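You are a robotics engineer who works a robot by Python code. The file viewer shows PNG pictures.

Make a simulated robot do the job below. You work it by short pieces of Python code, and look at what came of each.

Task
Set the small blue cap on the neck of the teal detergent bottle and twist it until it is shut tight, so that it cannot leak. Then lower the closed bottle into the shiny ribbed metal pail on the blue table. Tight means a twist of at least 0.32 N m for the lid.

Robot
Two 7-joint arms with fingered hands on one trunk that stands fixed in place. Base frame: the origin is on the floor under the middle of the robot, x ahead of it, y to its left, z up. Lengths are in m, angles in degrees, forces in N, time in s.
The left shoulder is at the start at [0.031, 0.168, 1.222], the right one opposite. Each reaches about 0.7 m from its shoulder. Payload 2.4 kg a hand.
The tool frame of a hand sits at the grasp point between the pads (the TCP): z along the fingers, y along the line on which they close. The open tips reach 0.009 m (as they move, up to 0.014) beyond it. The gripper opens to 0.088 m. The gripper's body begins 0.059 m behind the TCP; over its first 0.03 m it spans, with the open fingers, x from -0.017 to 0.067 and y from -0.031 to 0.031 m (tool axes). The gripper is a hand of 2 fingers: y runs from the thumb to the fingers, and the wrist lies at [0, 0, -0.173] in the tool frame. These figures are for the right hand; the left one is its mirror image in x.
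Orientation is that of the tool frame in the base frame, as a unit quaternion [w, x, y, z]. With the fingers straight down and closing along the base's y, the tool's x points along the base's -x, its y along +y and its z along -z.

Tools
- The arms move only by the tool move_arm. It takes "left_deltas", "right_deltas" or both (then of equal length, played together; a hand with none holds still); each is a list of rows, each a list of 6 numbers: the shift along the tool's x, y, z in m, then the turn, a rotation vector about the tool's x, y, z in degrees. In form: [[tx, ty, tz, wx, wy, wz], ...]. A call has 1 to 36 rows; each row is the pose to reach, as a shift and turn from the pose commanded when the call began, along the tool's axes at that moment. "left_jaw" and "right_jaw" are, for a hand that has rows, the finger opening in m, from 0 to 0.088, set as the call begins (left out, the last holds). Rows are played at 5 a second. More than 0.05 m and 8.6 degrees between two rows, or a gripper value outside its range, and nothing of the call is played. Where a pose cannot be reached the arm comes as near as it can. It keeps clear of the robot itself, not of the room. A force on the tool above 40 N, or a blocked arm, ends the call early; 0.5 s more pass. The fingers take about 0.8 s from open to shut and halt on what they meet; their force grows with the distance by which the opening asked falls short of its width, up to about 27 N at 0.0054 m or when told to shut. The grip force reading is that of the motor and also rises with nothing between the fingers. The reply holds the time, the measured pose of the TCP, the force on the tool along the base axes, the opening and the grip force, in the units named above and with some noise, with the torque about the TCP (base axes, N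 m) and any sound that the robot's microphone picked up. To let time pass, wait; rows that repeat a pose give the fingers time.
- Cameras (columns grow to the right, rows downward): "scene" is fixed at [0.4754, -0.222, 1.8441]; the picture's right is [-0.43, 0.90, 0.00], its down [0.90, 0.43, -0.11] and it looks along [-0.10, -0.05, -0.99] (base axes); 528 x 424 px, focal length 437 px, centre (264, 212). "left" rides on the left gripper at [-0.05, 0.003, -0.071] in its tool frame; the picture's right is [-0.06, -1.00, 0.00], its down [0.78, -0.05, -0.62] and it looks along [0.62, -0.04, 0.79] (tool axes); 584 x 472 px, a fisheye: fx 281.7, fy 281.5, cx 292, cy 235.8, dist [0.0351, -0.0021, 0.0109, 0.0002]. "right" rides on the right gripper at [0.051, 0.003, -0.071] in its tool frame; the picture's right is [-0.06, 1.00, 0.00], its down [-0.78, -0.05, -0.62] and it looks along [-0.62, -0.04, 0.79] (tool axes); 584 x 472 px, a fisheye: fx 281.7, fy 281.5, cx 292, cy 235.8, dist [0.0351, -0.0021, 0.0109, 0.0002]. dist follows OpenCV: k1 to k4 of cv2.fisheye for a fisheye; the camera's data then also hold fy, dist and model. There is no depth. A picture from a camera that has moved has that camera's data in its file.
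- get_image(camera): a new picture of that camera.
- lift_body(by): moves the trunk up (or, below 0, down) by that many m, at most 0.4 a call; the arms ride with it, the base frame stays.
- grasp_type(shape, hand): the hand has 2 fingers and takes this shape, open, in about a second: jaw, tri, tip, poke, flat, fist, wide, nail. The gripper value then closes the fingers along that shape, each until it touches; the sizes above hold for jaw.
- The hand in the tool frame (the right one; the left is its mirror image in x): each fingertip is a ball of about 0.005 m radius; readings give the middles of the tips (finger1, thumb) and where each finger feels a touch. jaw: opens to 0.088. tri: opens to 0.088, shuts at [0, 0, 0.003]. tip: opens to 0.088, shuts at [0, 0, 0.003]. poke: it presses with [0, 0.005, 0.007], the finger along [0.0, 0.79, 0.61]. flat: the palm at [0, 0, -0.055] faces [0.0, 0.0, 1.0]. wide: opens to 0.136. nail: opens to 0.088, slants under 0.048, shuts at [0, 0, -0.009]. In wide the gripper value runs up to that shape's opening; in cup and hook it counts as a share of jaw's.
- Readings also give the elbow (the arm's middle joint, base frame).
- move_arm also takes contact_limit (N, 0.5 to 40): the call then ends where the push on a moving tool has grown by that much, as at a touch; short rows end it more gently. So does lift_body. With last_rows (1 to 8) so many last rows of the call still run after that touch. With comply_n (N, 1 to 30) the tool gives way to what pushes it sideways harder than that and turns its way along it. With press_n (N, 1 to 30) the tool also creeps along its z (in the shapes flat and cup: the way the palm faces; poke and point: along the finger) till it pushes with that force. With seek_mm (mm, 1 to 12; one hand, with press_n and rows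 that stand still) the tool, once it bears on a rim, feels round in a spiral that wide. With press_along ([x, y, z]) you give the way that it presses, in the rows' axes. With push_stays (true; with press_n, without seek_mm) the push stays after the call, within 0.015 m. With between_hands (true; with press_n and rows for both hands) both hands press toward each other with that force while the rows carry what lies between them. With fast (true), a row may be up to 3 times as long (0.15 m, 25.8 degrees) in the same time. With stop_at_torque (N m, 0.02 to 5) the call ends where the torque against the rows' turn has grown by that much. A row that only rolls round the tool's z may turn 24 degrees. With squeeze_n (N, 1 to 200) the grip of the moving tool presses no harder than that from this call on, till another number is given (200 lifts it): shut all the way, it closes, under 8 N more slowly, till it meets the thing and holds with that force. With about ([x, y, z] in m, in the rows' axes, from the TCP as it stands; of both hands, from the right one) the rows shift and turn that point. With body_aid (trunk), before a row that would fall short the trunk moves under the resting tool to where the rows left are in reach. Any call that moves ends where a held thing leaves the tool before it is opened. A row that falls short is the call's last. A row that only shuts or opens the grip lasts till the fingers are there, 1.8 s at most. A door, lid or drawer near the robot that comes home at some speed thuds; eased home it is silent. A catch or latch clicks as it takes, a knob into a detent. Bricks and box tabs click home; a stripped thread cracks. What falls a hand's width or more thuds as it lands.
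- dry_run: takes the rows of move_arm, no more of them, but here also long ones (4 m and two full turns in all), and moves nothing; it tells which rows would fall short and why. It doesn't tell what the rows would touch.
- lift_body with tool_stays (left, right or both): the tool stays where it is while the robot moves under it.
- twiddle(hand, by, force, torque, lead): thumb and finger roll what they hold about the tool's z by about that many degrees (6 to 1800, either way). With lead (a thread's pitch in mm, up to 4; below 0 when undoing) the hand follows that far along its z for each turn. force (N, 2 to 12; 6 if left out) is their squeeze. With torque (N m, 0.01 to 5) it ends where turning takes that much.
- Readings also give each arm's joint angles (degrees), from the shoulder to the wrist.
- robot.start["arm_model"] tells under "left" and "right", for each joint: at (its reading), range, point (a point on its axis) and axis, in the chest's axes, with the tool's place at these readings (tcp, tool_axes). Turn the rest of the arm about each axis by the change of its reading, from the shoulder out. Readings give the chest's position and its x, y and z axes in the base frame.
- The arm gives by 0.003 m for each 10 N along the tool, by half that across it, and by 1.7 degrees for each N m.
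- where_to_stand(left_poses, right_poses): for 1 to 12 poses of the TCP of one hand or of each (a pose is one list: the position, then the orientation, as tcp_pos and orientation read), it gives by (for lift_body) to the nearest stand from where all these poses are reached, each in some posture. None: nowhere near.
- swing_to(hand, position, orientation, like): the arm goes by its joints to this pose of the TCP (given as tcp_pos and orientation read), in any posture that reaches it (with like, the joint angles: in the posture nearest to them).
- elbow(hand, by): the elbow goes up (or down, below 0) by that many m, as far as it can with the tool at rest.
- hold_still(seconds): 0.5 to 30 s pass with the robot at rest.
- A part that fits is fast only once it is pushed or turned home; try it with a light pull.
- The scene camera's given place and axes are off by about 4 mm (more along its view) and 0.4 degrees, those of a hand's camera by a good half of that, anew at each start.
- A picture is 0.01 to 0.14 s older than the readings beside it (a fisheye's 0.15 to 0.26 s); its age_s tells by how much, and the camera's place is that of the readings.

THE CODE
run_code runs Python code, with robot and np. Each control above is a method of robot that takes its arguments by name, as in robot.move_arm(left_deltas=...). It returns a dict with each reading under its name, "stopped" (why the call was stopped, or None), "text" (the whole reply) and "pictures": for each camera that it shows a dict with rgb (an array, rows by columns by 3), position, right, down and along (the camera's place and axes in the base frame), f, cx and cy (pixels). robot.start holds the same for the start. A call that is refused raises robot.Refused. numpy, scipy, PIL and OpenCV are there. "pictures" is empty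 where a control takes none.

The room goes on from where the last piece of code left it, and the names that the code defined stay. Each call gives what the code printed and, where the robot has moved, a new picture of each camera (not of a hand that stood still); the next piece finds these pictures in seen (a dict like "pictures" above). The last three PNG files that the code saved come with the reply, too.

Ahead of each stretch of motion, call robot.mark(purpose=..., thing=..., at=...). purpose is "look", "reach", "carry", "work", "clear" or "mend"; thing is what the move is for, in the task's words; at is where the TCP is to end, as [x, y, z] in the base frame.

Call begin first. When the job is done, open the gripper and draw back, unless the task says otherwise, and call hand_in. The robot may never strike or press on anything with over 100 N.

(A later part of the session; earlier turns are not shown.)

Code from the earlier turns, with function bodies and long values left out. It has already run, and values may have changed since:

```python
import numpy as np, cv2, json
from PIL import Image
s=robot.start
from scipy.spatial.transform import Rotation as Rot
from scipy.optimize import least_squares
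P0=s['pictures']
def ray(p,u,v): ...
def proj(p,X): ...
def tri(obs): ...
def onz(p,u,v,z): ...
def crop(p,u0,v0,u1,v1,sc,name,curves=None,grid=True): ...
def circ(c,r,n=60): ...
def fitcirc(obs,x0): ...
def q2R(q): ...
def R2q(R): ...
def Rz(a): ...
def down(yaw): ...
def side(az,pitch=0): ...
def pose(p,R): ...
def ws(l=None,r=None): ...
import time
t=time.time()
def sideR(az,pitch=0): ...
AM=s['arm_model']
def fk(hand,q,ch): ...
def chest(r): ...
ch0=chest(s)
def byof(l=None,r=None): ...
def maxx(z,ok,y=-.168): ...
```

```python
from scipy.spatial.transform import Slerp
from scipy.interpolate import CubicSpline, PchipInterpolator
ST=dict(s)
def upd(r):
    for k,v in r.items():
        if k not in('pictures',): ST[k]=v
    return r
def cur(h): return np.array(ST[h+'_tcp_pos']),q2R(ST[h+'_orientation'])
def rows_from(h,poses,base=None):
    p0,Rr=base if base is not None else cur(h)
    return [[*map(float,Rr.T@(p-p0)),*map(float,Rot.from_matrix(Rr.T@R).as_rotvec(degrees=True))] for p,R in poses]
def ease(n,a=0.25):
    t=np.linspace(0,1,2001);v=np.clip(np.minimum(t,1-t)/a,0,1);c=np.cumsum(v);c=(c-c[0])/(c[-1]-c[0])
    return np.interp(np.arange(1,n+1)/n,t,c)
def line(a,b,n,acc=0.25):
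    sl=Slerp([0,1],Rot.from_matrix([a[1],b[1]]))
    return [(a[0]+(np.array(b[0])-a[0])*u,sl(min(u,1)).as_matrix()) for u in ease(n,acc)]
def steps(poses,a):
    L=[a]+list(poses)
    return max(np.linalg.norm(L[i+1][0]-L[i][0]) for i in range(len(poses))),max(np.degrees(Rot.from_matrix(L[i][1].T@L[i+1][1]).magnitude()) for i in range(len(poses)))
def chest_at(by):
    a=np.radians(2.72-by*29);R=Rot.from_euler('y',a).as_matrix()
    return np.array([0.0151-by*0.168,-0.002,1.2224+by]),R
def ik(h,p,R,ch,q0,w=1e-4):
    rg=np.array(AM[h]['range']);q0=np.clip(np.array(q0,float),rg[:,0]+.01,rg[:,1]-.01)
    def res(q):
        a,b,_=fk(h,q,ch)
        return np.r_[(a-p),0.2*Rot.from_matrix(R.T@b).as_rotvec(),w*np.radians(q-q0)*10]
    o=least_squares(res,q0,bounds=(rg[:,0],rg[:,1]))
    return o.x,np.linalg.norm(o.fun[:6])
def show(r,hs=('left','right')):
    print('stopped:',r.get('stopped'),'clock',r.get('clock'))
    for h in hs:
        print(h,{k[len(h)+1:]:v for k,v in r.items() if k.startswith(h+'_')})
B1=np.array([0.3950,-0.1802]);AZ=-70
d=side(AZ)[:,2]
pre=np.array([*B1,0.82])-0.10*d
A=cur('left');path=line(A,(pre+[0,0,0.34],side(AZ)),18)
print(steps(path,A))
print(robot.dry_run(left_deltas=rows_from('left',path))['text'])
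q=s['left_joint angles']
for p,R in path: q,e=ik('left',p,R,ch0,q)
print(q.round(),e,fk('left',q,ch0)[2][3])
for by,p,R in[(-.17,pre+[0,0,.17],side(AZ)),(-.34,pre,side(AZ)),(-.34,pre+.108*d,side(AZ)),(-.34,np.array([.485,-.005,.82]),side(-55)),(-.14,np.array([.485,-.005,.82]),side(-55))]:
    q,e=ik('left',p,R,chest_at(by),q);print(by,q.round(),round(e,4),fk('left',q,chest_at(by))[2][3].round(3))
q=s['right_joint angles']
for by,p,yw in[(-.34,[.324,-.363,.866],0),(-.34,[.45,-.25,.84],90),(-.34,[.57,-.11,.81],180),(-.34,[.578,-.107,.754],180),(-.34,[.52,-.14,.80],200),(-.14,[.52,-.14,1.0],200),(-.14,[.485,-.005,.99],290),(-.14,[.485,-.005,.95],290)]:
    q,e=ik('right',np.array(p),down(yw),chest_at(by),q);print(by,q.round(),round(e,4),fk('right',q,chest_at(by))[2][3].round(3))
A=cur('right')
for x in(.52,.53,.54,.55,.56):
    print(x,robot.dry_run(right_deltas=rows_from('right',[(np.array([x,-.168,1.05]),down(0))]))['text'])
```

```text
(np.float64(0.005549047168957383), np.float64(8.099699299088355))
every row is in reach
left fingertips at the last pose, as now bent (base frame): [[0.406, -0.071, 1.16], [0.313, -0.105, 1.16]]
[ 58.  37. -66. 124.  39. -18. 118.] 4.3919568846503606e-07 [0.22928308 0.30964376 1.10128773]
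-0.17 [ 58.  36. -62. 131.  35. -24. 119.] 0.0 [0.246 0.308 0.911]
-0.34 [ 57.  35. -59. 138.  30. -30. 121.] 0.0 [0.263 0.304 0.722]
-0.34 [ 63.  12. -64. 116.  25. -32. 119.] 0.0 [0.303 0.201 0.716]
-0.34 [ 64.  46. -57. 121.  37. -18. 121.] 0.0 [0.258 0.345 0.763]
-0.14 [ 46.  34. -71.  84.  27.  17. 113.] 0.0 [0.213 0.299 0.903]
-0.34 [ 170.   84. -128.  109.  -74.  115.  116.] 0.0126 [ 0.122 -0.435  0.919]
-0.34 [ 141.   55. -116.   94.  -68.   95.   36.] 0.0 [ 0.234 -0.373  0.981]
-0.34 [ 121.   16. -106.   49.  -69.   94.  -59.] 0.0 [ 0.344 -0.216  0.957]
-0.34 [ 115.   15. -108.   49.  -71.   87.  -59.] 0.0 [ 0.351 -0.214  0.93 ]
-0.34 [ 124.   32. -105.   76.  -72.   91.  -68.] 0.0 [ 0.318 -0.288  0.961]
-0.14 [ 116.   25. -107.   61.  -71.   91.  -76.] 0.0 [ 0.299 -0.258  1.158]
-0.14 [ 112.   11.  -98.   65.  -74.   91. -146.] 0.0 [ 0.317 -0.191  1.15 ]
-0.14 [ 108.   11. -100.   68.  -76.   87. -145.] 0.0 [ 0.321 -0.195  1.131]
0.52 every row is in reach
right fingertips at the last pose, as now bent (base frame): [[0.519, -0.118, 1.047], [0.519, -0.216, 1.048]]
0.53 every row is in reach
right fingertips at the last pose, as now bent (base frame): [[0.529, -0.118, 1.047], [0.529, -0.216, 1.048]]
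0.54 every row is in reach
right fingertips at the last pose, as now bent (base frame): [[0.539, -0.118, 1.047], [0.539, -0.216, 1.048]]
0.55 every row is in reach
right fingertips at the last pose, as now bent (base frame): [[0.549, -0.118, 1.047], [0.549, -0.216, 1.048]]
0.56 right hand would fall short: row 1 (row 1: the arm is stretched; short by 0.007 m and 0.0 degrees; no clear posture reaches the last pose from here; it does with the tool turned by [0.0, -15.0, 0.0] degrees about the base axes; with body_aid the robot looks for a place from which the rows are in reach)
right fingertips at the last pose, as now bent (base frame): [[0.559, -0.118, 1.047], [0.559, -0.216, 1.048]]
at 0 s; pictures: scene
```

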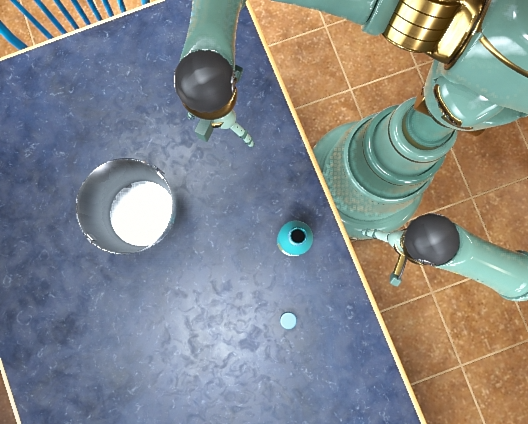

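```python
AZ=-72;d=side(AZ)[:,2]
pre=np.array([*B1,0.82])-0.095*d
AL=cur('left');AR=cur('right')
pl=line(AL,(pre+[0,0,0.30],side(AZ)),18)
pr=line(AR,(np.array([.42,-.32,1.18]),down(70)),18)
print(steps(pl,AL),steps(pr,AR))
L=rows_from('left',pl);Rr=rows_from('right',pr)
t=robot.dry_run(left_deltas=L,right_deltas=Rr)['text'];print(t)
if t.startswith('every row'):
    robot.mark(purpose='reach',thing='teal detergent bottle (left hand); small blue cap (right hand)',at=[float(a) for a in pre])
    r=upd(robot.move_arm(left_deltas=L,right_deltas=Rr,right_jaw=0.066));show(r)
    P1=r['pictures']
    if not r['stopped'] and np.linalg.norm(cur('left')[0]-pl[-1][0])<0.006 and np.linalg.norm(cur('right')[0]-pr[-1][0])<0.01:
        r=upd(robot.lift_body(by=-0.30));print(r['text'])
```

```text
(np.float64(0.004152362271323597), np.float64(8.174060258275594)) (np.float64(0.008026307909349974), np.float64(5.1851912464259495))
every row is in reach
left fingertips at the last pose, as now bent (base frame): [[0.412, -0.076, 1.12], [0.317, -0.107, 1.12]]
right fingertips at the last pose, as now bent (base frame): [[0.372, -0.302, 1.177], [0.464, -0.336, 1.178]]
stopped: None clock 4.7
left {'tcp_pos': [0.363, -0.0908, 1.121], 'orientation': [0.573, 0.417, 0.571, -0.414], 'wrist_force': [1.1, 0.1, 0.3], 'torque': [0.0, -0.01, 0.02], 'gripper_width': 0.088, 'finger_force': 0.0, 'shape': 'jaw', 'fingertips': [[0.0, 0.0482, 0.0024], [-0.0001, -0.0498, 0.0036]], 'joint angles': [56.8, 37.6, -72.0, 120.4, 38.6, -9.9, 114.1], 'elbow': [0.2219, 0.3117, 1.0936]}
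right {'tcp_pos': [0.4177, -0.3196, 1.1825], 'orientation': [0.002, -0.574, 0.819, 0.0], 'wrist_force': [0.7, 0.0, -0.2], 'torque': [0.0, -0.01, 0.01], 'gripper_width': 0.0651, 'finger_force': 0.0, 'shape': 'jaw', 'fingertips': [[0.0, 0.0385, 0.0023], [-0.0001, -0.0378, 0.0028]], 'joint angles': [116.2, 58.7, -96.5, 80.4, -80.1, 105.2, 42.4], 'elbow': [0.1834, -0.3877, 1.2868]}
clock: 9.0
left_tcp_pos: [0.3628, -0.0886, 0.8211]
left_orientation: [0.571, 0.414, 0.574, -0.417]
left_wrist_force: [0.5, 0.2, -0.4]
left_torque: [0.02, 0.01, 0.01]
left_gripper_width: 0.088
left_finger_force: 0.0
left_shape: jaw
left_fingertips: [[0.0, 0.0482, 0.0024], [-0.0001, -0.0498, 0.0036]]
left_joint angles: [43.8, 30.2, -50.0, 131.4, 50.2, -29.2, 89.9]
left_elbow: [0.2163, 0.2881, 0.7159]
right_tcp_pos: [0.4164, -0.3181, 0.881]
right_orientation: [0.001, -0.574, 0.819, 0.0]
right_wrist_force: [1.0, 1.0, 0.1]
right_torque: [0.03, -0.02, -0.02]
right_gripper_width: 0.0651
right_finger_force: 0.1
right_shape: jaw
right_fingertips: [[0.0, 0.0385, 0.0023], [-0.0001, -0.0378, 0.0028]]
right_joint angles: [112.1, 66.4, -72.1, 94.1, -84.1, 115.3, 49.6]
right_elbow: [0.2051, -0.4037, 0.9465]
trunk travel left (down, up): [-0.151, 0.699]
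chest position: [0.0613, -0.0014, 0.9211]
chest axes: [[0.973, 0.0002, -0.2309], [0.0, 1.0, 0.001], [0.2309, -0.001, 0.973]]
at 9 s; pictures: scene, right, left
```

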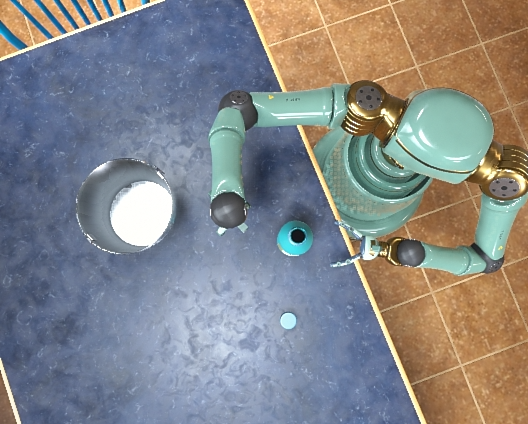

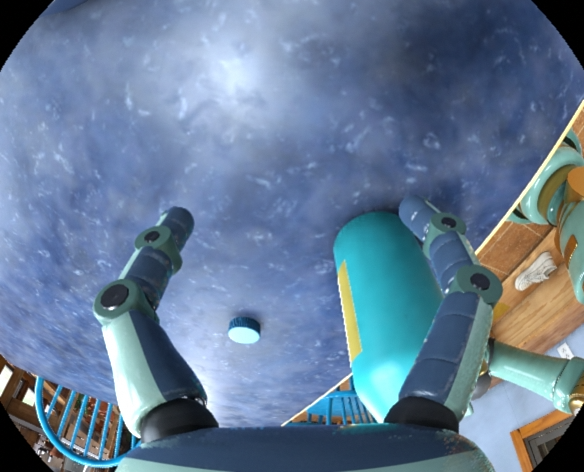

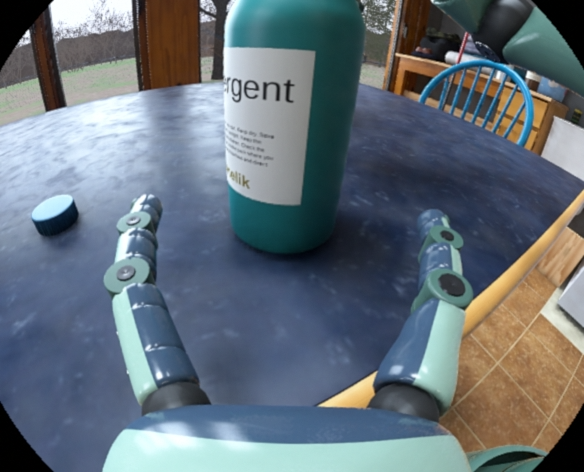

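```python
P2=dict(seen)
cv=[circ([*B1,0.87],0.038),circ([*B1,0.82],0.038),circ([*B1,0.78],0.038),circ([*B1,0.74],0.038)]
crop(P2['left'],200,0,390,270,4,'a.png',cv)
cv2_=[circ([0.578,-0.107,0.756],0.0205,30),circ([0.578,-0.107,0.74],0.0205,30)]
a=crop(P2['left'],20,185,90,245,9,None,cv2_)
b=crop(P2['right'],210,300,280,360,9,None,cv2_)
a2=crop(P2['left'],20,185,90,245,9,None)
b2=crop(P2['right'],210,300,280,360,9,None)
Image.fromarray(np.vstack([np.hstack([a,b]),np.hstack([a2,b2])])).save('b.png')
crop(P2['right'],320,195,470,425,4,'c.png',cv)
```

```text
at 9 s; pictures: a.png, b.png, c.png
```

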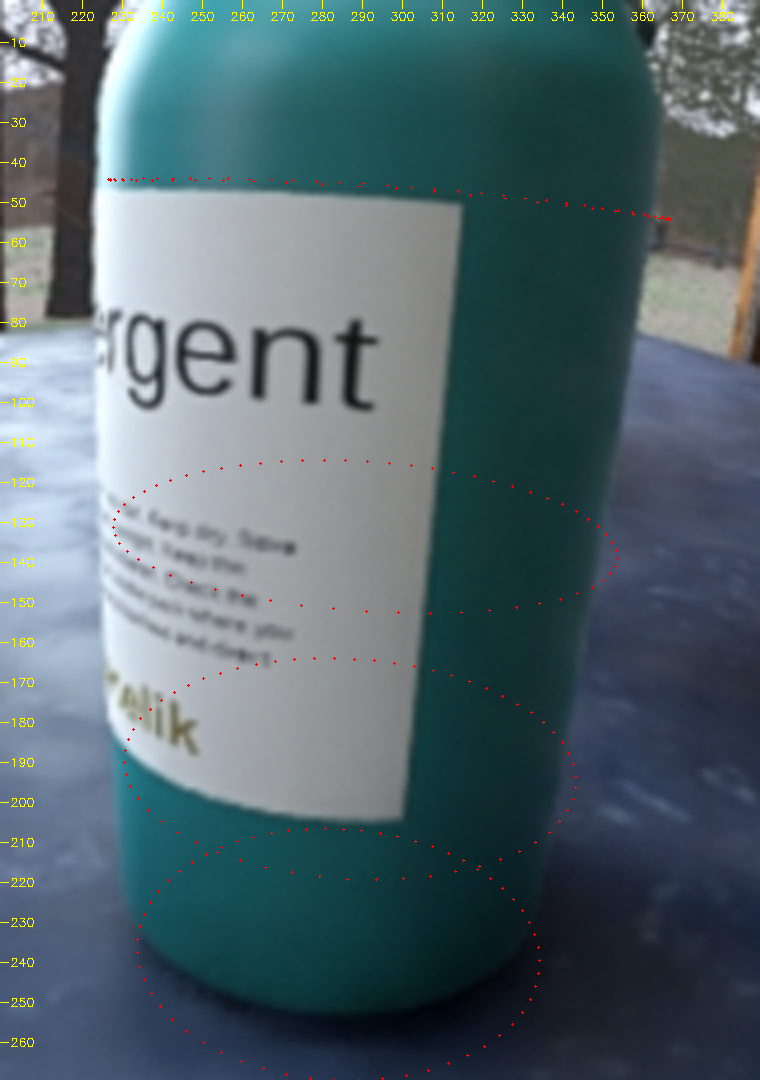

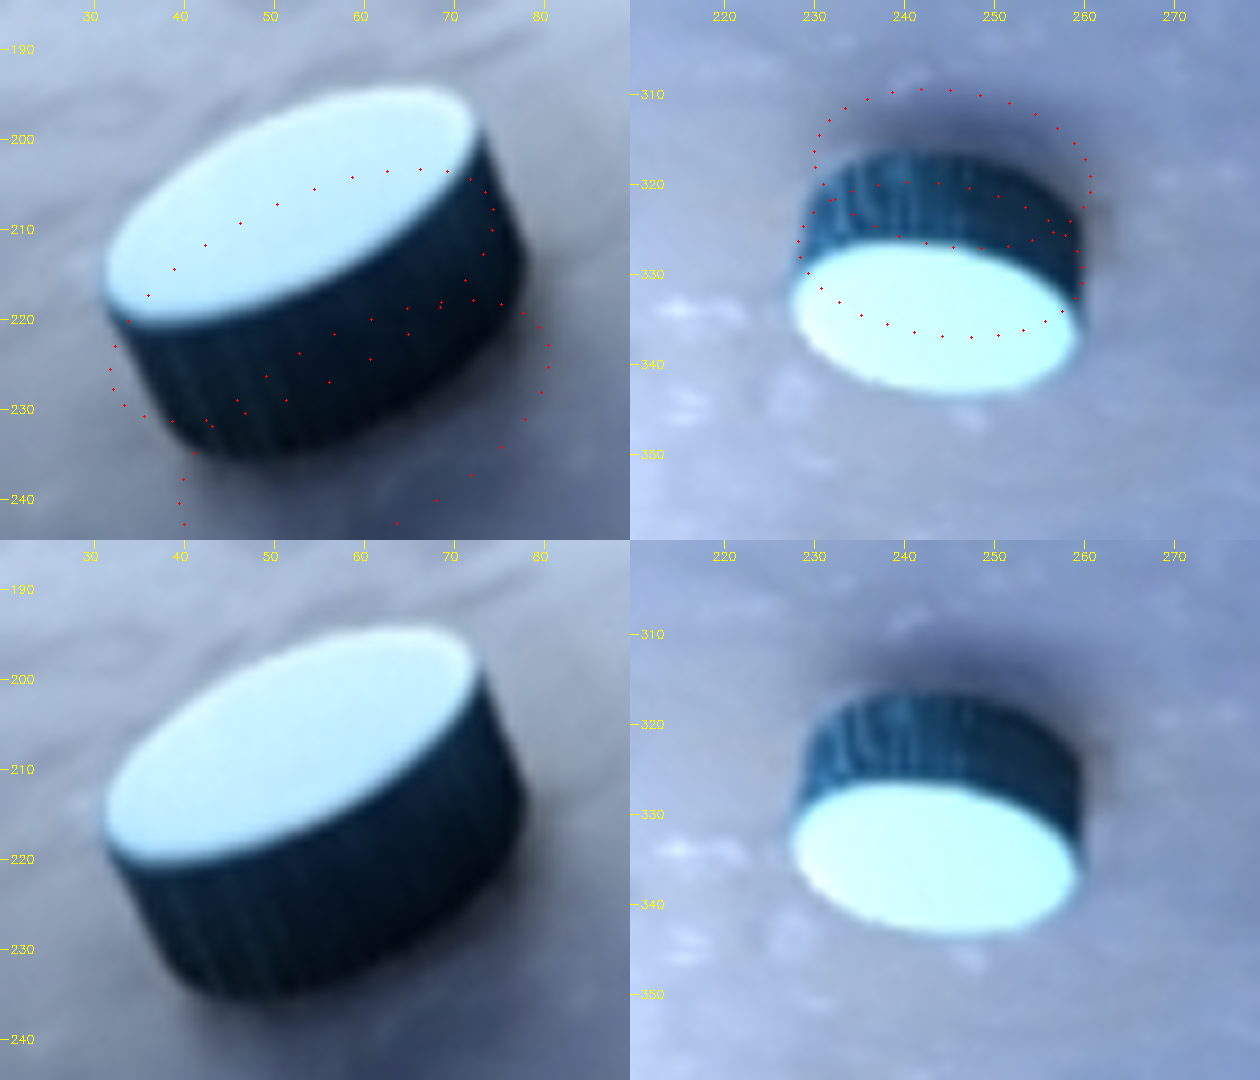

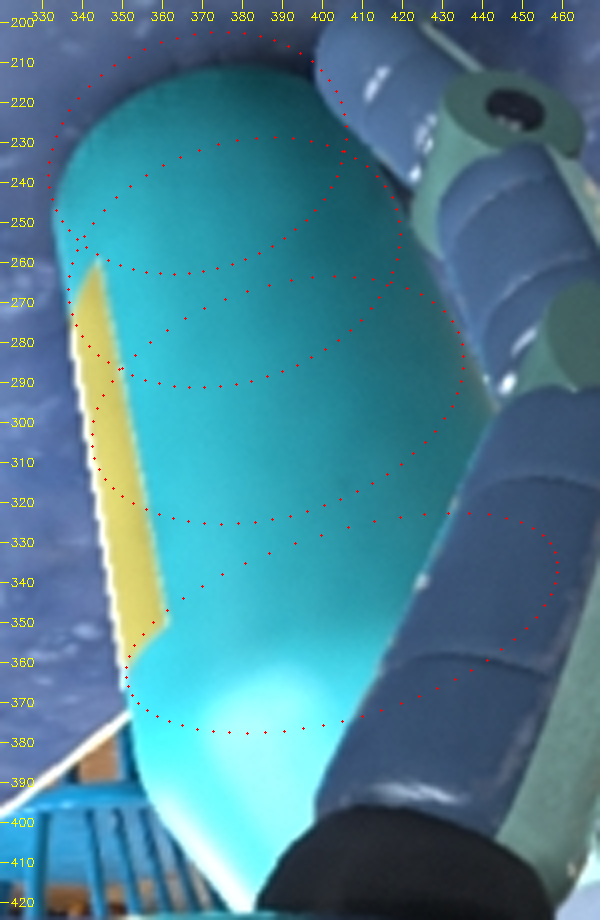

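```python
topL=[(31.3,215),(33,219.5),(38,220.8),(50,218),(60,213),(68,206),(72.5,199),(70,195),(64,194.2),(54,196),(44,201),(35,208.5)]
topR=[(227.5,333),(230,328.5),(240,326.5),(250,328),(257,332.5),(259,337),(255,342),(246,343.3),(236,341.5),(229.5,337.5)]
x,e=fitcirc([(P2['left'],topL),(P2['right'],topR)],[.578,-.107,.765,.02]);print(x,e)
botL=[(40,233),(44,235.5),(50,236),(58,233.5),(66,229),(73,223),(77.5,216)]
botR=[(231,320),(235,317.3),(242,316.3),(250,317.5),(256,320.5),(259.5,324)]
print(fitcirc([(P2['left'],botL),(P2['right'],botR)],[.578,-.107,.75,.02]))
print(onz(P0['scene'],287.8,320.4,x[2]),onz(P0['right'],414.6,192.8,x[2]))
def fitcyl(obs,x0):
    def res(x):
        r=[]
        for p,pts in obs:
            for u,v in pts:
                o,d=ray(p,u,v);n=np.array([-d[1],d[0]]);n/=np.linalg.norm(n)
                r.append(abs(n@(x[:2]-o[:2]))-x[2])
        return np.array(r)*1000
    o=least_squares(res,x0);return o.x,o.fun.round(2)
silL=[(223,70),(223.5,110),(225,150),(228,190),(230,215),(362.5,50),(358,85),(352,120),(346,160),(340,190)]
silR=[(333,250),(336,270),(340,295),(345,330),(350,360),(424,255),(434,276),(443,295)]
print(fitcyl([(P2['left'],silL),(P2['right'],silR)],[.395,-.18,.038]))
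print(fitcirc([(P2['left'],[(240,238),(260,249.5),(285,253),(310,249),(325,240)]),(P2['right'],[(340,229),(355,217),(378,211),(395,213.5)])],[.395,-.18,.75,.037]))
```

```text
[ 0.5762964  -0.10800594  0.76566063  0.01974583] 1.1886241079457436
(array([ 0.57639055, -0.10801899,  0.74959525,  0.01851891]), np.float64(0.5959489399117922))
[ 0.57781017 -0.10977714  0.76566063] [ 0.5706894  -0.11059309  0.76566063]
(array([ 0.39624119, -0.17891422,  0.03791396]), array([ 0.35,  0.5 ,  0.52,  0.05, -0.12, -1.35, -1.1 , -1.45, -1.11,
       -1.56, -0.42, -0.14, -0.17,  0.  , -0.56,  2.25,  2.09,  2.21]))
(array([ 0.39683806, -0.18068566,  0.75290706,  0.03720617]), np.float64(0.9517743593129034))
at 9 s; pictures: none, as the robot has not moved
```

```python
for h in('left','right'):
    p,R=cur(h);print(h,proj(P2[h],[p+R@np.array(t) for t in ST[h+'_fingertips']]).round(1))
B1=np.array([0.3968,-0.1793]);TZ=0.750
AL=cur('left');g=np.array([*B1,0.82])+0.007*d
pl=line(AL,(g,side(AZ)),8,0.35)
print(steps(pl,AL))
L=rows_from('left',pl);t=robot.dry_run(left_deltas=L)['text'];print(t)
if t.startswith('every row'):
    robot.mark(purpose='reach',thing='teal detergent bottle',at=[float(a) for a in g])
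    r=upd(robot.move_arm(left_deltas=L));show(r,['left'])
    if not r['stopped'] and np.linalg.norm(cur('left')[0]-g)<0.005:
        r=upd(robot.move_arm(left_deltas=[[0]*6],left_jaw=0.0,squeeze_n=24));print(r['text'])
```

```text
left [[152.9 210.3]
 [438.4 222.5]]
right [[413.1 210. ]
 [187.9 221.2]]
(np.float64(0.019973580603006816), np.float64(0.06703156484071104))
every row is in reach
left fingertips at the last pose, as now bent (base frame): [[0.448, -0.174, 0.82], [0.354, -0.204, 0.819]]
stopped: None clock 11.1
left {'tcp_pos': [0.3995, -0.1868, 0.8196], 'orientation': [0.574, 0.416, 0.571, -0.415], 'wrist_force': [-0.3, 0.9, 0.2], 'torque': [0.01, 0.02, 0.0], 'gripper_width': 0.088, 'finger_force': 0.1, 'shape': 'jaw', 'fingertips': [[0.0, 0.0482, 0.0024], [-0.0001, -0.0498, 0.0036]], 'joint angles': [50.0, 8.6, -55.1, 110.9, 43.4, -30.5, 87.4], 'elbow': [0.2522, 0.1817, 0.7128]}
clock: 12.8
left_tcp_pos: [0.3995, -0.187, 0.8196]
left_orientation: [0.574, 0.416, 0.57, -0.416]
left_wrist_force: [-1.1, -0.6, 0.1]
left_mean force: [-0.22, -0.52, 0.03]
left_torque: [-0.03, -0.02, 0.02]
left_gripper_width: 0.0664
left_finger_force: 23.8
left_shape: jaw
left_fingertips: [[0.0004, 0.0378, 0.003], [-0.0002, -0.0378, 0.0037]]
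left_touch: [[-0.0001, 0.0365, -0.0016], [-0.001, -0.0364, -0.015]]
left_joint angles: [50.0, 8.5, -55.1, 110.9, 43.4, -30.5, 87.4]
left_elbow: [0.2522, 0.1817, 0.7128]
right_tcp_pos: [0.4177, -0.3192, 0.8807]
right_orientation: [0.001, -0.574, 0.819, 0.0]
right_wrist_force: [1.0, -1.0, 0.0]
right_mean force: [-0.04, -0.15, -0.02]
right_torque: [0.01, 0.01, -0.01]
right_gripper_width: 0.0651
right_finger_force: 0.0
right_shape: jaw
right_fingertips: [[0.0, 0.0385, 0.0023], [-0.0001, -0.0378, 0.0028]]
right_joint angles: [112.0, 66.4, -72.2, 94.2, -84.1, 115.3, 49.7]
right_elbow: [0.2051, -0.4037, 0.9465]
left joints allow a turn about the tool's z of: [360.0, -100.0]
trunk travel left (down, up): [-0.151, 0.699]
chest position: [0.0606, -0.0018, 0.922]
chest axes: [[0.9729, 0.0003, -0.2311], [0.0, 1.0, 0.0017], [0.2311, -0.0016, 0.9729]]
at 13 s; pictures: scene, left
```

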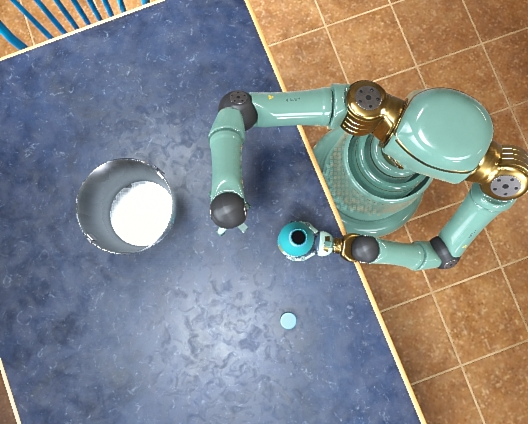

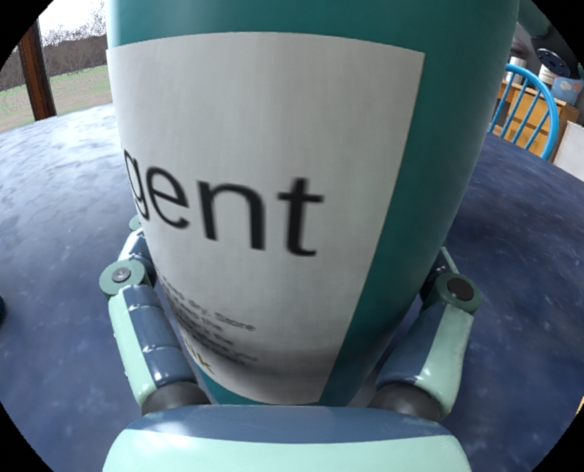

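```python
P3=dict(seen);P3['right']=robot.get_image(camera='right')['pictures']['right']
a=crop(P2['scene'],265,210,335,275,8,None);b=crop(P3['scene'],265,210,335,275,8,None)
Image.fromarray(np.hstack([a,b])).save('a.png')
a=crop(P2['right'],320,195,470,425,4,None);b=crop(P3['right'],320,195,470,425,4,None)
Image.fromarray(np.hstack([a,b])).save('b.png')
def darkcentre(p,u,v,w=12):
    im=p['rgb'][v-w:v+w+1,u-w:u+w+1].astype(float).mean(2)
    m=np.clip((110-im)/70,0,1);yy,xx=np.mgrid[-w:w+1,-w:w+1];m*=np.hypot(xx,yy)<8.5
    return u+(m*xx).sum()/m.sum(),v+(m*yy).sum()/m.sum()
for P,(u,v) in((P0,(297,235)),(P2,(297,235)),(P3,(298,237))):
    c=darkcentre(P['scene'],u,v);print(c,onz(P['scene'],*c,0.945))
```

```text
(np.float64(297.55280572123803), np.float64(235.42458233181995)) [ 0.39701216 -0.18268494  0.945     ]
(np.float64(297.5385462883006), np.float64(235.43611350981152)) [ 0.39704628 -0.18270148  0.945     ]
(np.float64(298.04808068643683), np.float64(236.80963420141504)) [ 0.39916272 -0.18056506  0.945     ]
at 13 s; pictures: a.png, b.png
```

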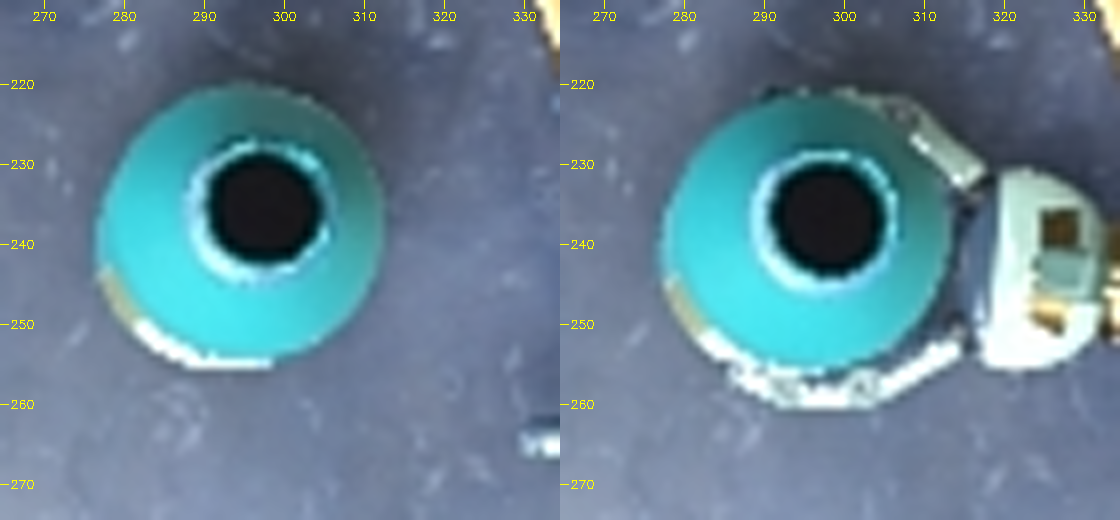

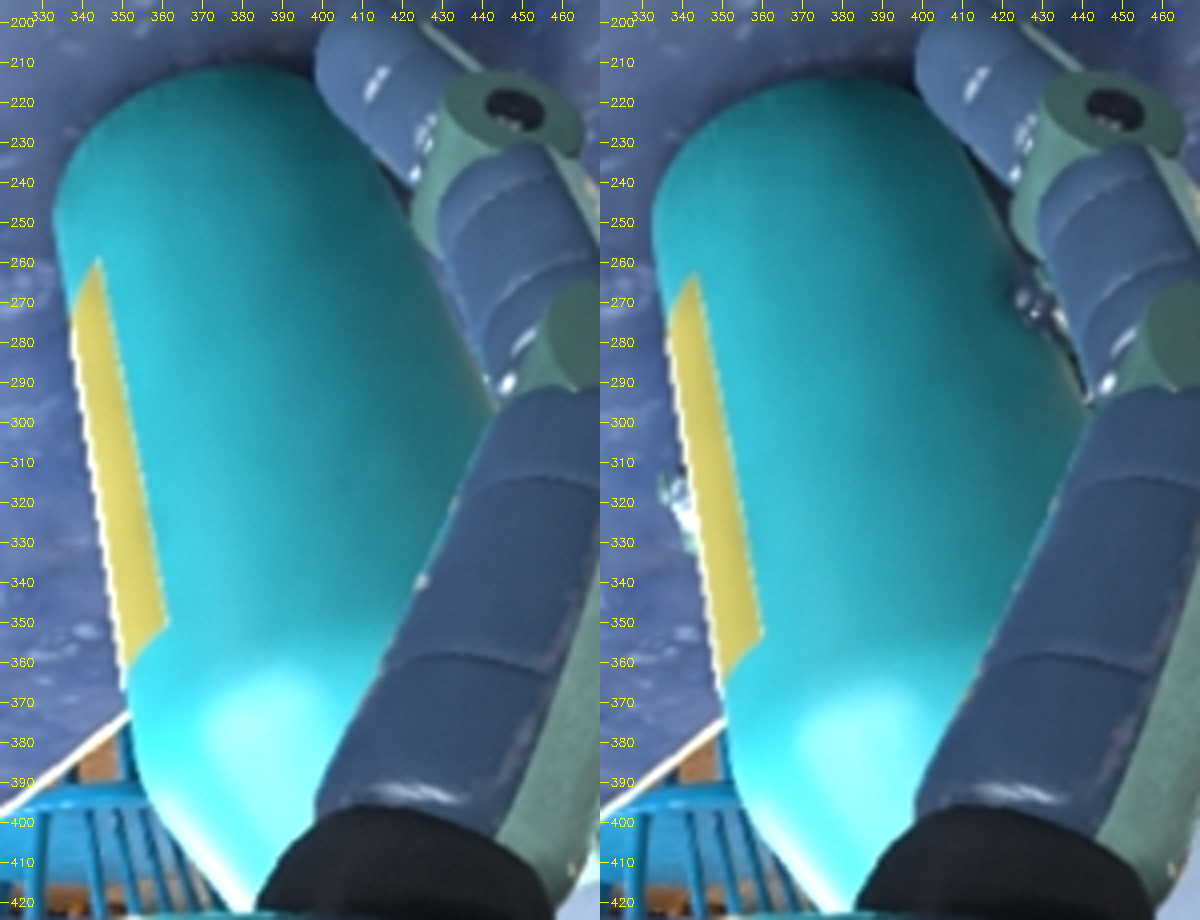

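```python
CAP=np.array([0.5764,-0.1080]);CZ=0.7657
AL=cur('left');AR=cur('right');ZL=AL[0][2]
B2=np.array([0.485,-0.005]);RL=side(-55)
gl=np.array([*B2,ZL-0.0005])+0.0095*RL[:,2]
N=22;nl=16
pl=line(AL,(gl,RL),nl,0.4)
hump=[0.006,0.012,0.016,0.018,0.018,0.018,0.018,0.018,0.018,0.018,0.018,0.017,0.015,0.012,0.008,0.005,0.002,0.0]
pl=[AL]+pl+[pl[-1]]*(N-nl-1)
pl=[(p+[0,0,hump[i] if i<len(hump) else 0],R) for i,(p,R) in enumerate(pl)]
hov=np.array([*CAP,0.805])
u=ease(N,0.28);up=np.r_[np.zeros(3),ease(N-3,0.35)]
pr=[(AR[0]+(hov-AR[0])*np.array([a**0.8,a**1.2,a**1.3]),down(70+130*b)) for a,b in zip(up,u)]
print(steps(pl,AL),steps(pr,AR))
def segd(a,b,c,d_):
    t=np.linspace(0,1,30)[:,None];X=a+(b-a)*t;Y=c+(d_-c)*t
    return np.linalg.norm(X[:,None]-Y[None],axis=2).min()
ch=chest(ST);q=ST['right_joint angles'];out=[]
for (p,R),(pL,RLl) in zip(pr,pl):
    q,e=ik('right',p,R,ch,q);_,_,pts=fk('right',q,ch)
    b=pL-0.0095*RLl[:,2];b0=b+[0,0,-.07];b1=b+[0,0,.125]
    out.append((round(e,4),round(segd(pts[3],pts[5],b0,b1),3),round(segd(pts[5],p,b0,b1),3),round(pts[3][2],3)))
print(out,q.round())
L=rows_from('left',pl);Rr=rows_from('right',pr)
t=robot.dry_run(left_deltas=L,right_deltas=Rr)['text'];print(t)
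```

```text
(np.float64(0.020471836904556364), np.float64(1.7768543773165226)) (np.float64(0.02305001970235866), np.float64(8.207070707070741))
[(np.float64(0.0), np.float64(0.176), np.float64(0.143), np.float64(0.946)), (np.float64(0.0), np.float64(0.174), np.float64(0.144), np.float64(0.946)), (np.float64(0.0), np.float64(0.175), np.float64(0.148), np.float64(0.946)), (np.float64(0.0), np.float64(0.179), np.float64(0.154), np.float64(0.946)), (np.float64(0.0), np.float64(0.186), np.float64(0.162), np.float64(0.947)), (np.float64(0.0), np.float64(0.193), np.float64(0.171), np.float64(0.947)), (np.float64(0.0), np.float64(0.2), np.float64(0.18), np.float64(0.947)), (np.float64(0.0), np.float64(0.207), np.float64(0.189), np.float64(0.948)), (np.float64(0.0), np.float64(0.211), np.float64(0.195), np.float64(0.948)), (np.float64(0.0), np.float64(0.212), np.float64(0.198), np.float64(0.947)), (np.float64(0.0), np.float64(0.212), np.float64(0.2), np.float64(0.947)), (np.float64(0.0), np.float64(0.21), np.float64(0.199), np.float64(0.946)), (np.float64(0.0), np.float64(0.204), np.float64(0.195), np.float64(0.945)), (np.float64(0.0), np.float64(0.197), np.float64(0.188), np.float64(0.944)), (np.float64(0.0), np.float64(0.187), np.float64(0.179), np.float64(0.943)), (np.float64(0.0), np.float64(0.175), np.float64(0.168), np.float64(0.942)), (np.float64(0.0), np.float64(0.164), np.float64(0.158), np.float64(0.941)), (np.float64(0.0), np.float64(0.154), np.float64(0.15), np.float64(0.941)), (np.float64(0.0), np.float64(0.145), np.float64(0.144), np.float64(0.94)), (np.float64(0.0), np.float64(0.138), np.float64(0.14), np.float64(0.94)), (np.float64(0.0), np.float64(0.134), np.float64(0.138), np.float64(0.94)), (np.float64(0.0), np.float64(0.132), np.float64(0.138), np.float64(0.94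))] [107.  12. -80.  40. -96.  99. -82.]
every row is in reach
left fingertips at the last pose, as now bent (base frame): [[0.524, 0.007, 0.82], [0.462, -0.036, 0.819]]
right fingertips at the last pose, as now bent (base frame): [[0.59, -0.144, 0.802], [0.564, -0.072, 0.802]]
at 13 s; pictures: scene
```

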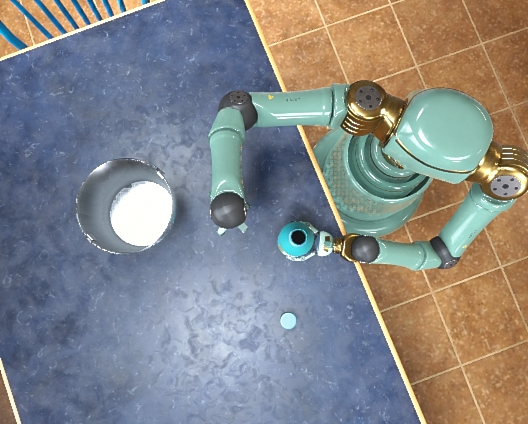

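```python
robot.mark(purpose='carry',thing='teal detergent bottle, out of the way of the right hand that reaches for the small blue cap',at=[float(a) for a in gl])
r=upd(robot.move_arm(left_deltas=L,right_deltas=Rr,right_jaw=0.058));print(r['text'])
```

```text
clock: 18.2
left_tcp_pos: [0.4909, -0.0134, 0.8193]
left_orientation: [0.627, 0.326, 0.628, -0.326]
left_wrist_force: [0.2, 0.4, -2.2]
left_torque: [-0.02, -0.03, -0.02]
left_gripper_width: 0.0646
left_finger_force: 24.0
left_shape: jaw
left_fingertips: [[0.0004, 0.0378, 0.003], [-0.0002, -0.0378, 0.0037]]
left_touch: [[-0.0007, 0.0372, -0.0021], [0.0001, -0.0359, -0.0147]]
left_joint angles: [47.6, 33.5, -40.9, 114.5, 57.5, -23.8, 84.2]
left_elbow: [0.2277, 0.3003, 0.7409]
right_tcp_pos: [0.579, -0.1076, 0.8066]
right_orientation: [0.001, 0.985, 0.17, -0.001]
right_wrist_force: [0.1, 0.4, -0.6]
right_torque: [-0.07, -0.02, -0.03]
right_gripper_width: 0.0563
right_finger_force: 0.1
right_shape: jaw
right_fingertips: [[-0.0001, 0.0338, 0.0043], [0.0002, -0.0352, 0.0033]]
right_joint angles: [108.9, 13.2, -86.2, 42.4, -90.3, 97.7, -80.4]
right_elbow: [0.3431, -0.2018, 0.9486]
left joints allow a turn about the tool's z of: [360.0, -130.0]
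right joints allow a turn about the tool's z of: [250.0, -90.0]
trunk travel left (down, up): [-0.151, 0.699]
chest position: [0.0618, -0.0001, 0.9229]
chest axes: [[0.9731, 0.0, -0.2305], [0.0, 1.0, -0.0002], [0.2305, 0.0002, 0.9731]]
at 18 s; pictures: scene, right, left
```

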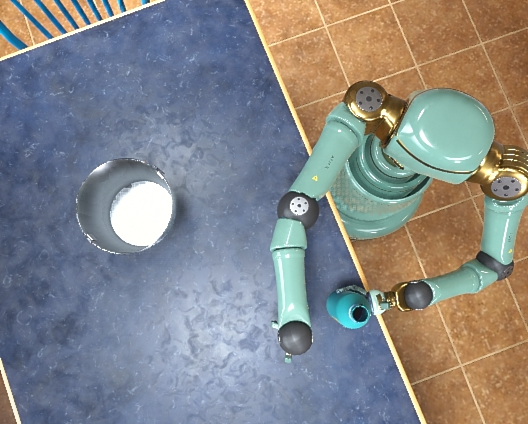

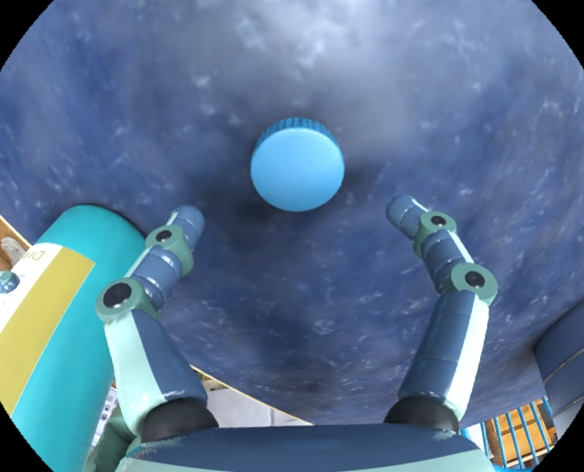

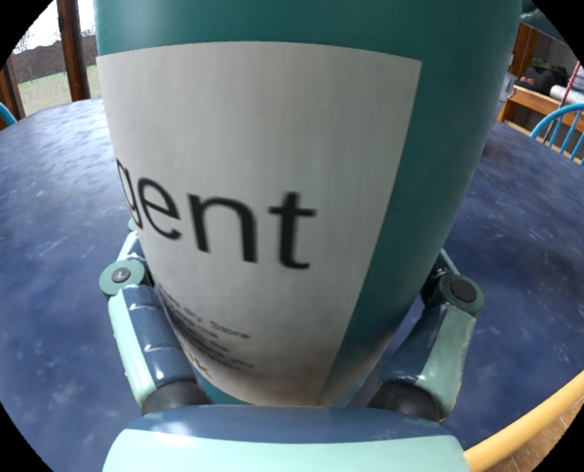

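```python
P4=dict(seen);ST4=dict(ST)
Image.fromarray(np.hstack([P3['left']['rgb'],P4['left']['rgb']])).resize((1752,708)).save('a.png')
crop(P4['right'],235,105,360,225,7,'b.png',[circ([*CAP,CZ],0.0195)])
bb=gl-0.0095*RL[:,2]
cv=[circ([bb[0],bb[1],z],r_) for z,r_ in((0.945,.0165),(0.87,.0375),(0.752,.0375))]
a=crop(P4['scene'],315,275,395,345,9,None,cv)
b=crop(P4['right'],0,190,170,470,3,None,cv+[circ([bb[0],bb[1],z],.0375) for z in(.79,.83)])
H=max(a.shape[0],b.shape[0]);pad=lambda x:np.pad(x,((0,H-x.shape[0]),(0,0),(0,0)))
Image.fromarray(np.hstack([pad(a),pad(b)])).save('c.png')
c=darkcentre(P4['scene'],359,313);print(c,onz(P4['scene'],*c,0.945),bb)
```

```text
(np.float64(359.3950473657969), np.float64(313.6971635920448)) [ 0.48691542 -0.00350966  0.945     ] [ 0.485  -0.005   0.8191]
at 18 s; pictures: a.png, b.png, c.png
```

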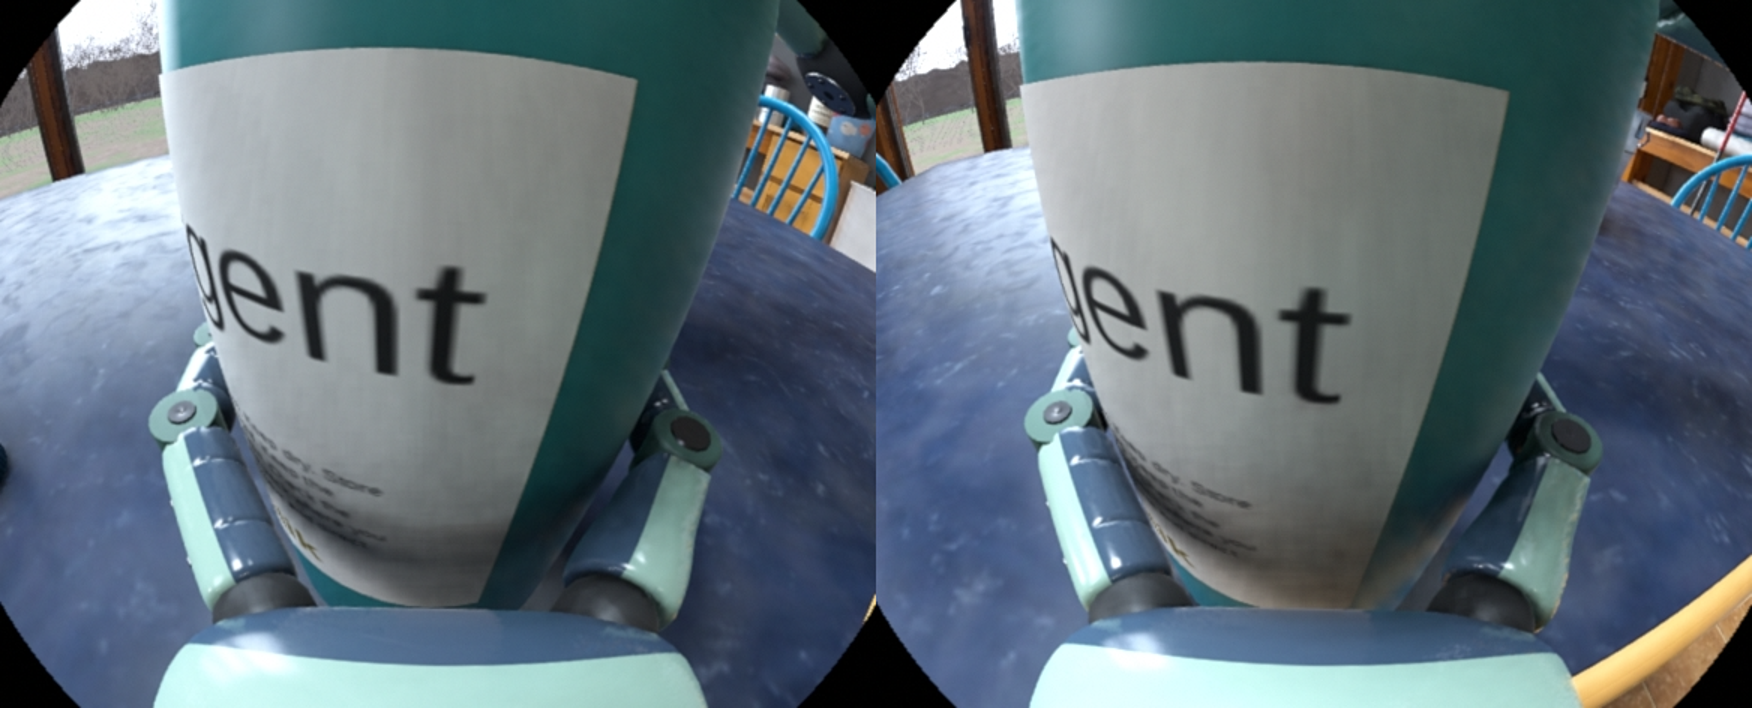

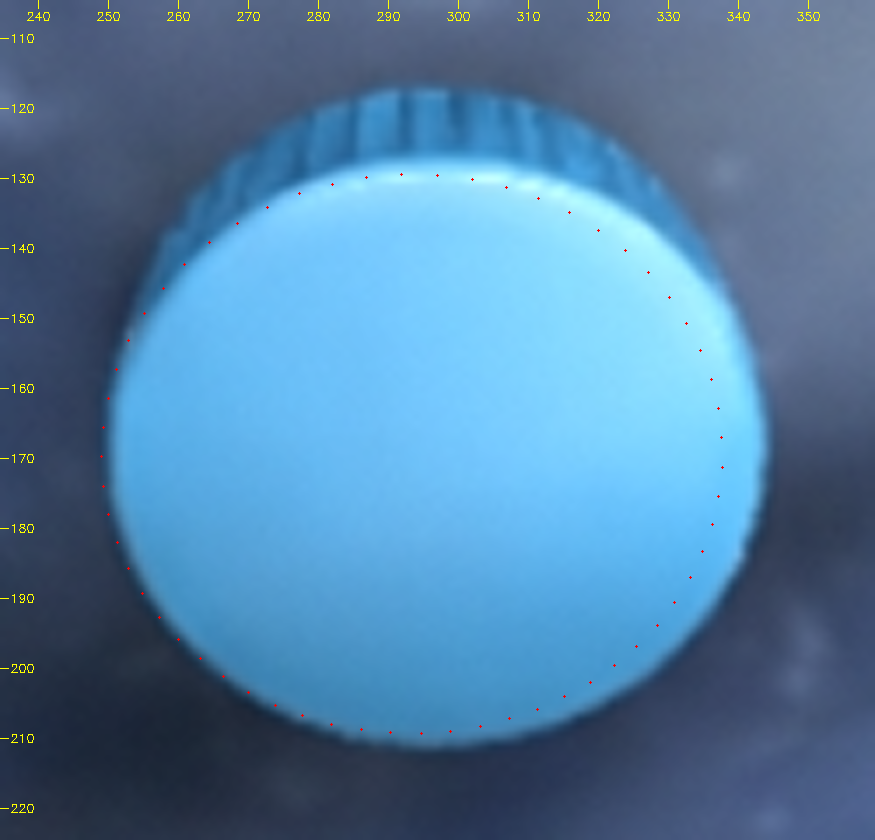

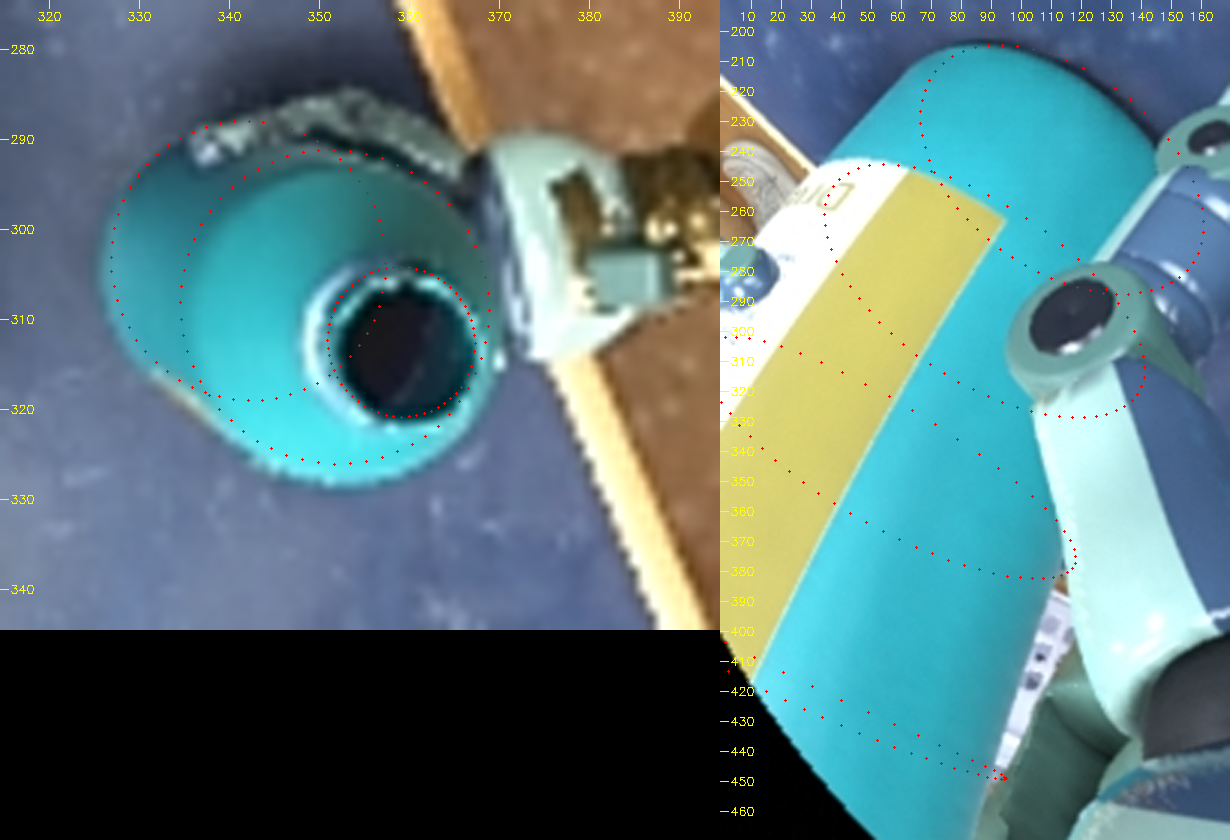

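```python
def toolcam(p,pos,R):
    q=dict(p);q['position']=R.T@(np.array(p['position'])-pos)
    for k in('right','down','along'): q[k]=R.T@np.array(p[k])
    return q
def ball(c,r,cam,n=30):
    d_=c-cam;d_/=np.linalg.norm(d_);a=np.cross(d_,[0,1,0.2]);a/=np.linalg.norm(a);b=np.cross(d_,a)
    t=np.linspace(0,2*np.pi,n,endpoint=False)[:,None];return c+r*(np.cos(t)*a+np.sin(t)*b)
TC=toolcam(P4['right'],*cur('right'));print({k:TC[k] for k in('position','right','down','along')})
TC0=toolcam(P0['right'],np.array(s['right_tcp_pos']),q2R(s['right_orientation']));print({k:TC0[k] for k in('position','right','down','along')})
ims=[]
for T,tips,boxes in((TC,ST['right_fingertips'],((370,180,440,250),(155,190,225,260))),(TC0,s['right_fingertips'],((410,180,480,250),(115,190,185,260)))):
    ims.append(np.hstack([crop(T,*bx,8,None,[ball(np.array(t),0.005,T['position'])]) for t,bx in zip(tips,boxes)]))
Image.fromarray(np.vstack(ims)).save('a.png')
topH=[(250,168),(252.5,153),(262,140),(278,130.5),(296,127.3),(315,130),(331,139),(341,153),(344,169),(340,186),(328,200),(312,208.5),(296,211),(278,207.5),(262,197),(252.5,182)]
for z in(0.764,0.766,0.768):
    X=np.array([onz(P4['right'],u,v,z) for u,v in topH]);o=least_squares(lambda x:np.hypot(X[:,0]-x[0],X[:,1]-x[1])-x[2],[.57,-.1,.02]);print(z,o.x,o.fun.std())
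print(fitcirc([(P2['left'],topL),(P2['right'],topR),(P4['right'],topH)],[.578,-.107,.765,.02]))
```

```text
{'position': array([ 0.05087898,  0.00193172, -0.07171477]), 'right': array([-0.06070637,  0.9982032 , -0.00123116]), 'down': array([-0.78316872, -0.04848225, -0.61997088]), 'along': array([-0.61886574, -0.03656746,  0.78457431])}
{'position': array([ 0.0517415 ,  0.0022    , -0.07069666]), 'right': array([-6.15990768e-02,  9.98100000e-01, -5.23199077e-04]), 'down': array([-0.78366323, -0.0487    , -0.61916856]), 'along': array([-0.61797177, -0.0378    ,  0.78526563])}
0.764 [ 0.57622956 -0.10976406  0.02096048] 0.0001805605904329562
0.766 [ 0.57713096 -0.10945646  0.02059339] 0.00017739840846389403
0.768 [ 0.57803237 -0.10914886  0.02022631] 0.0001742362264948496
(array([ 0.57687647, -0.10925028,  0.76546029,  0.02051298]), np.float64(1.284231387551733))
at 18 s; pictures: a.png
```

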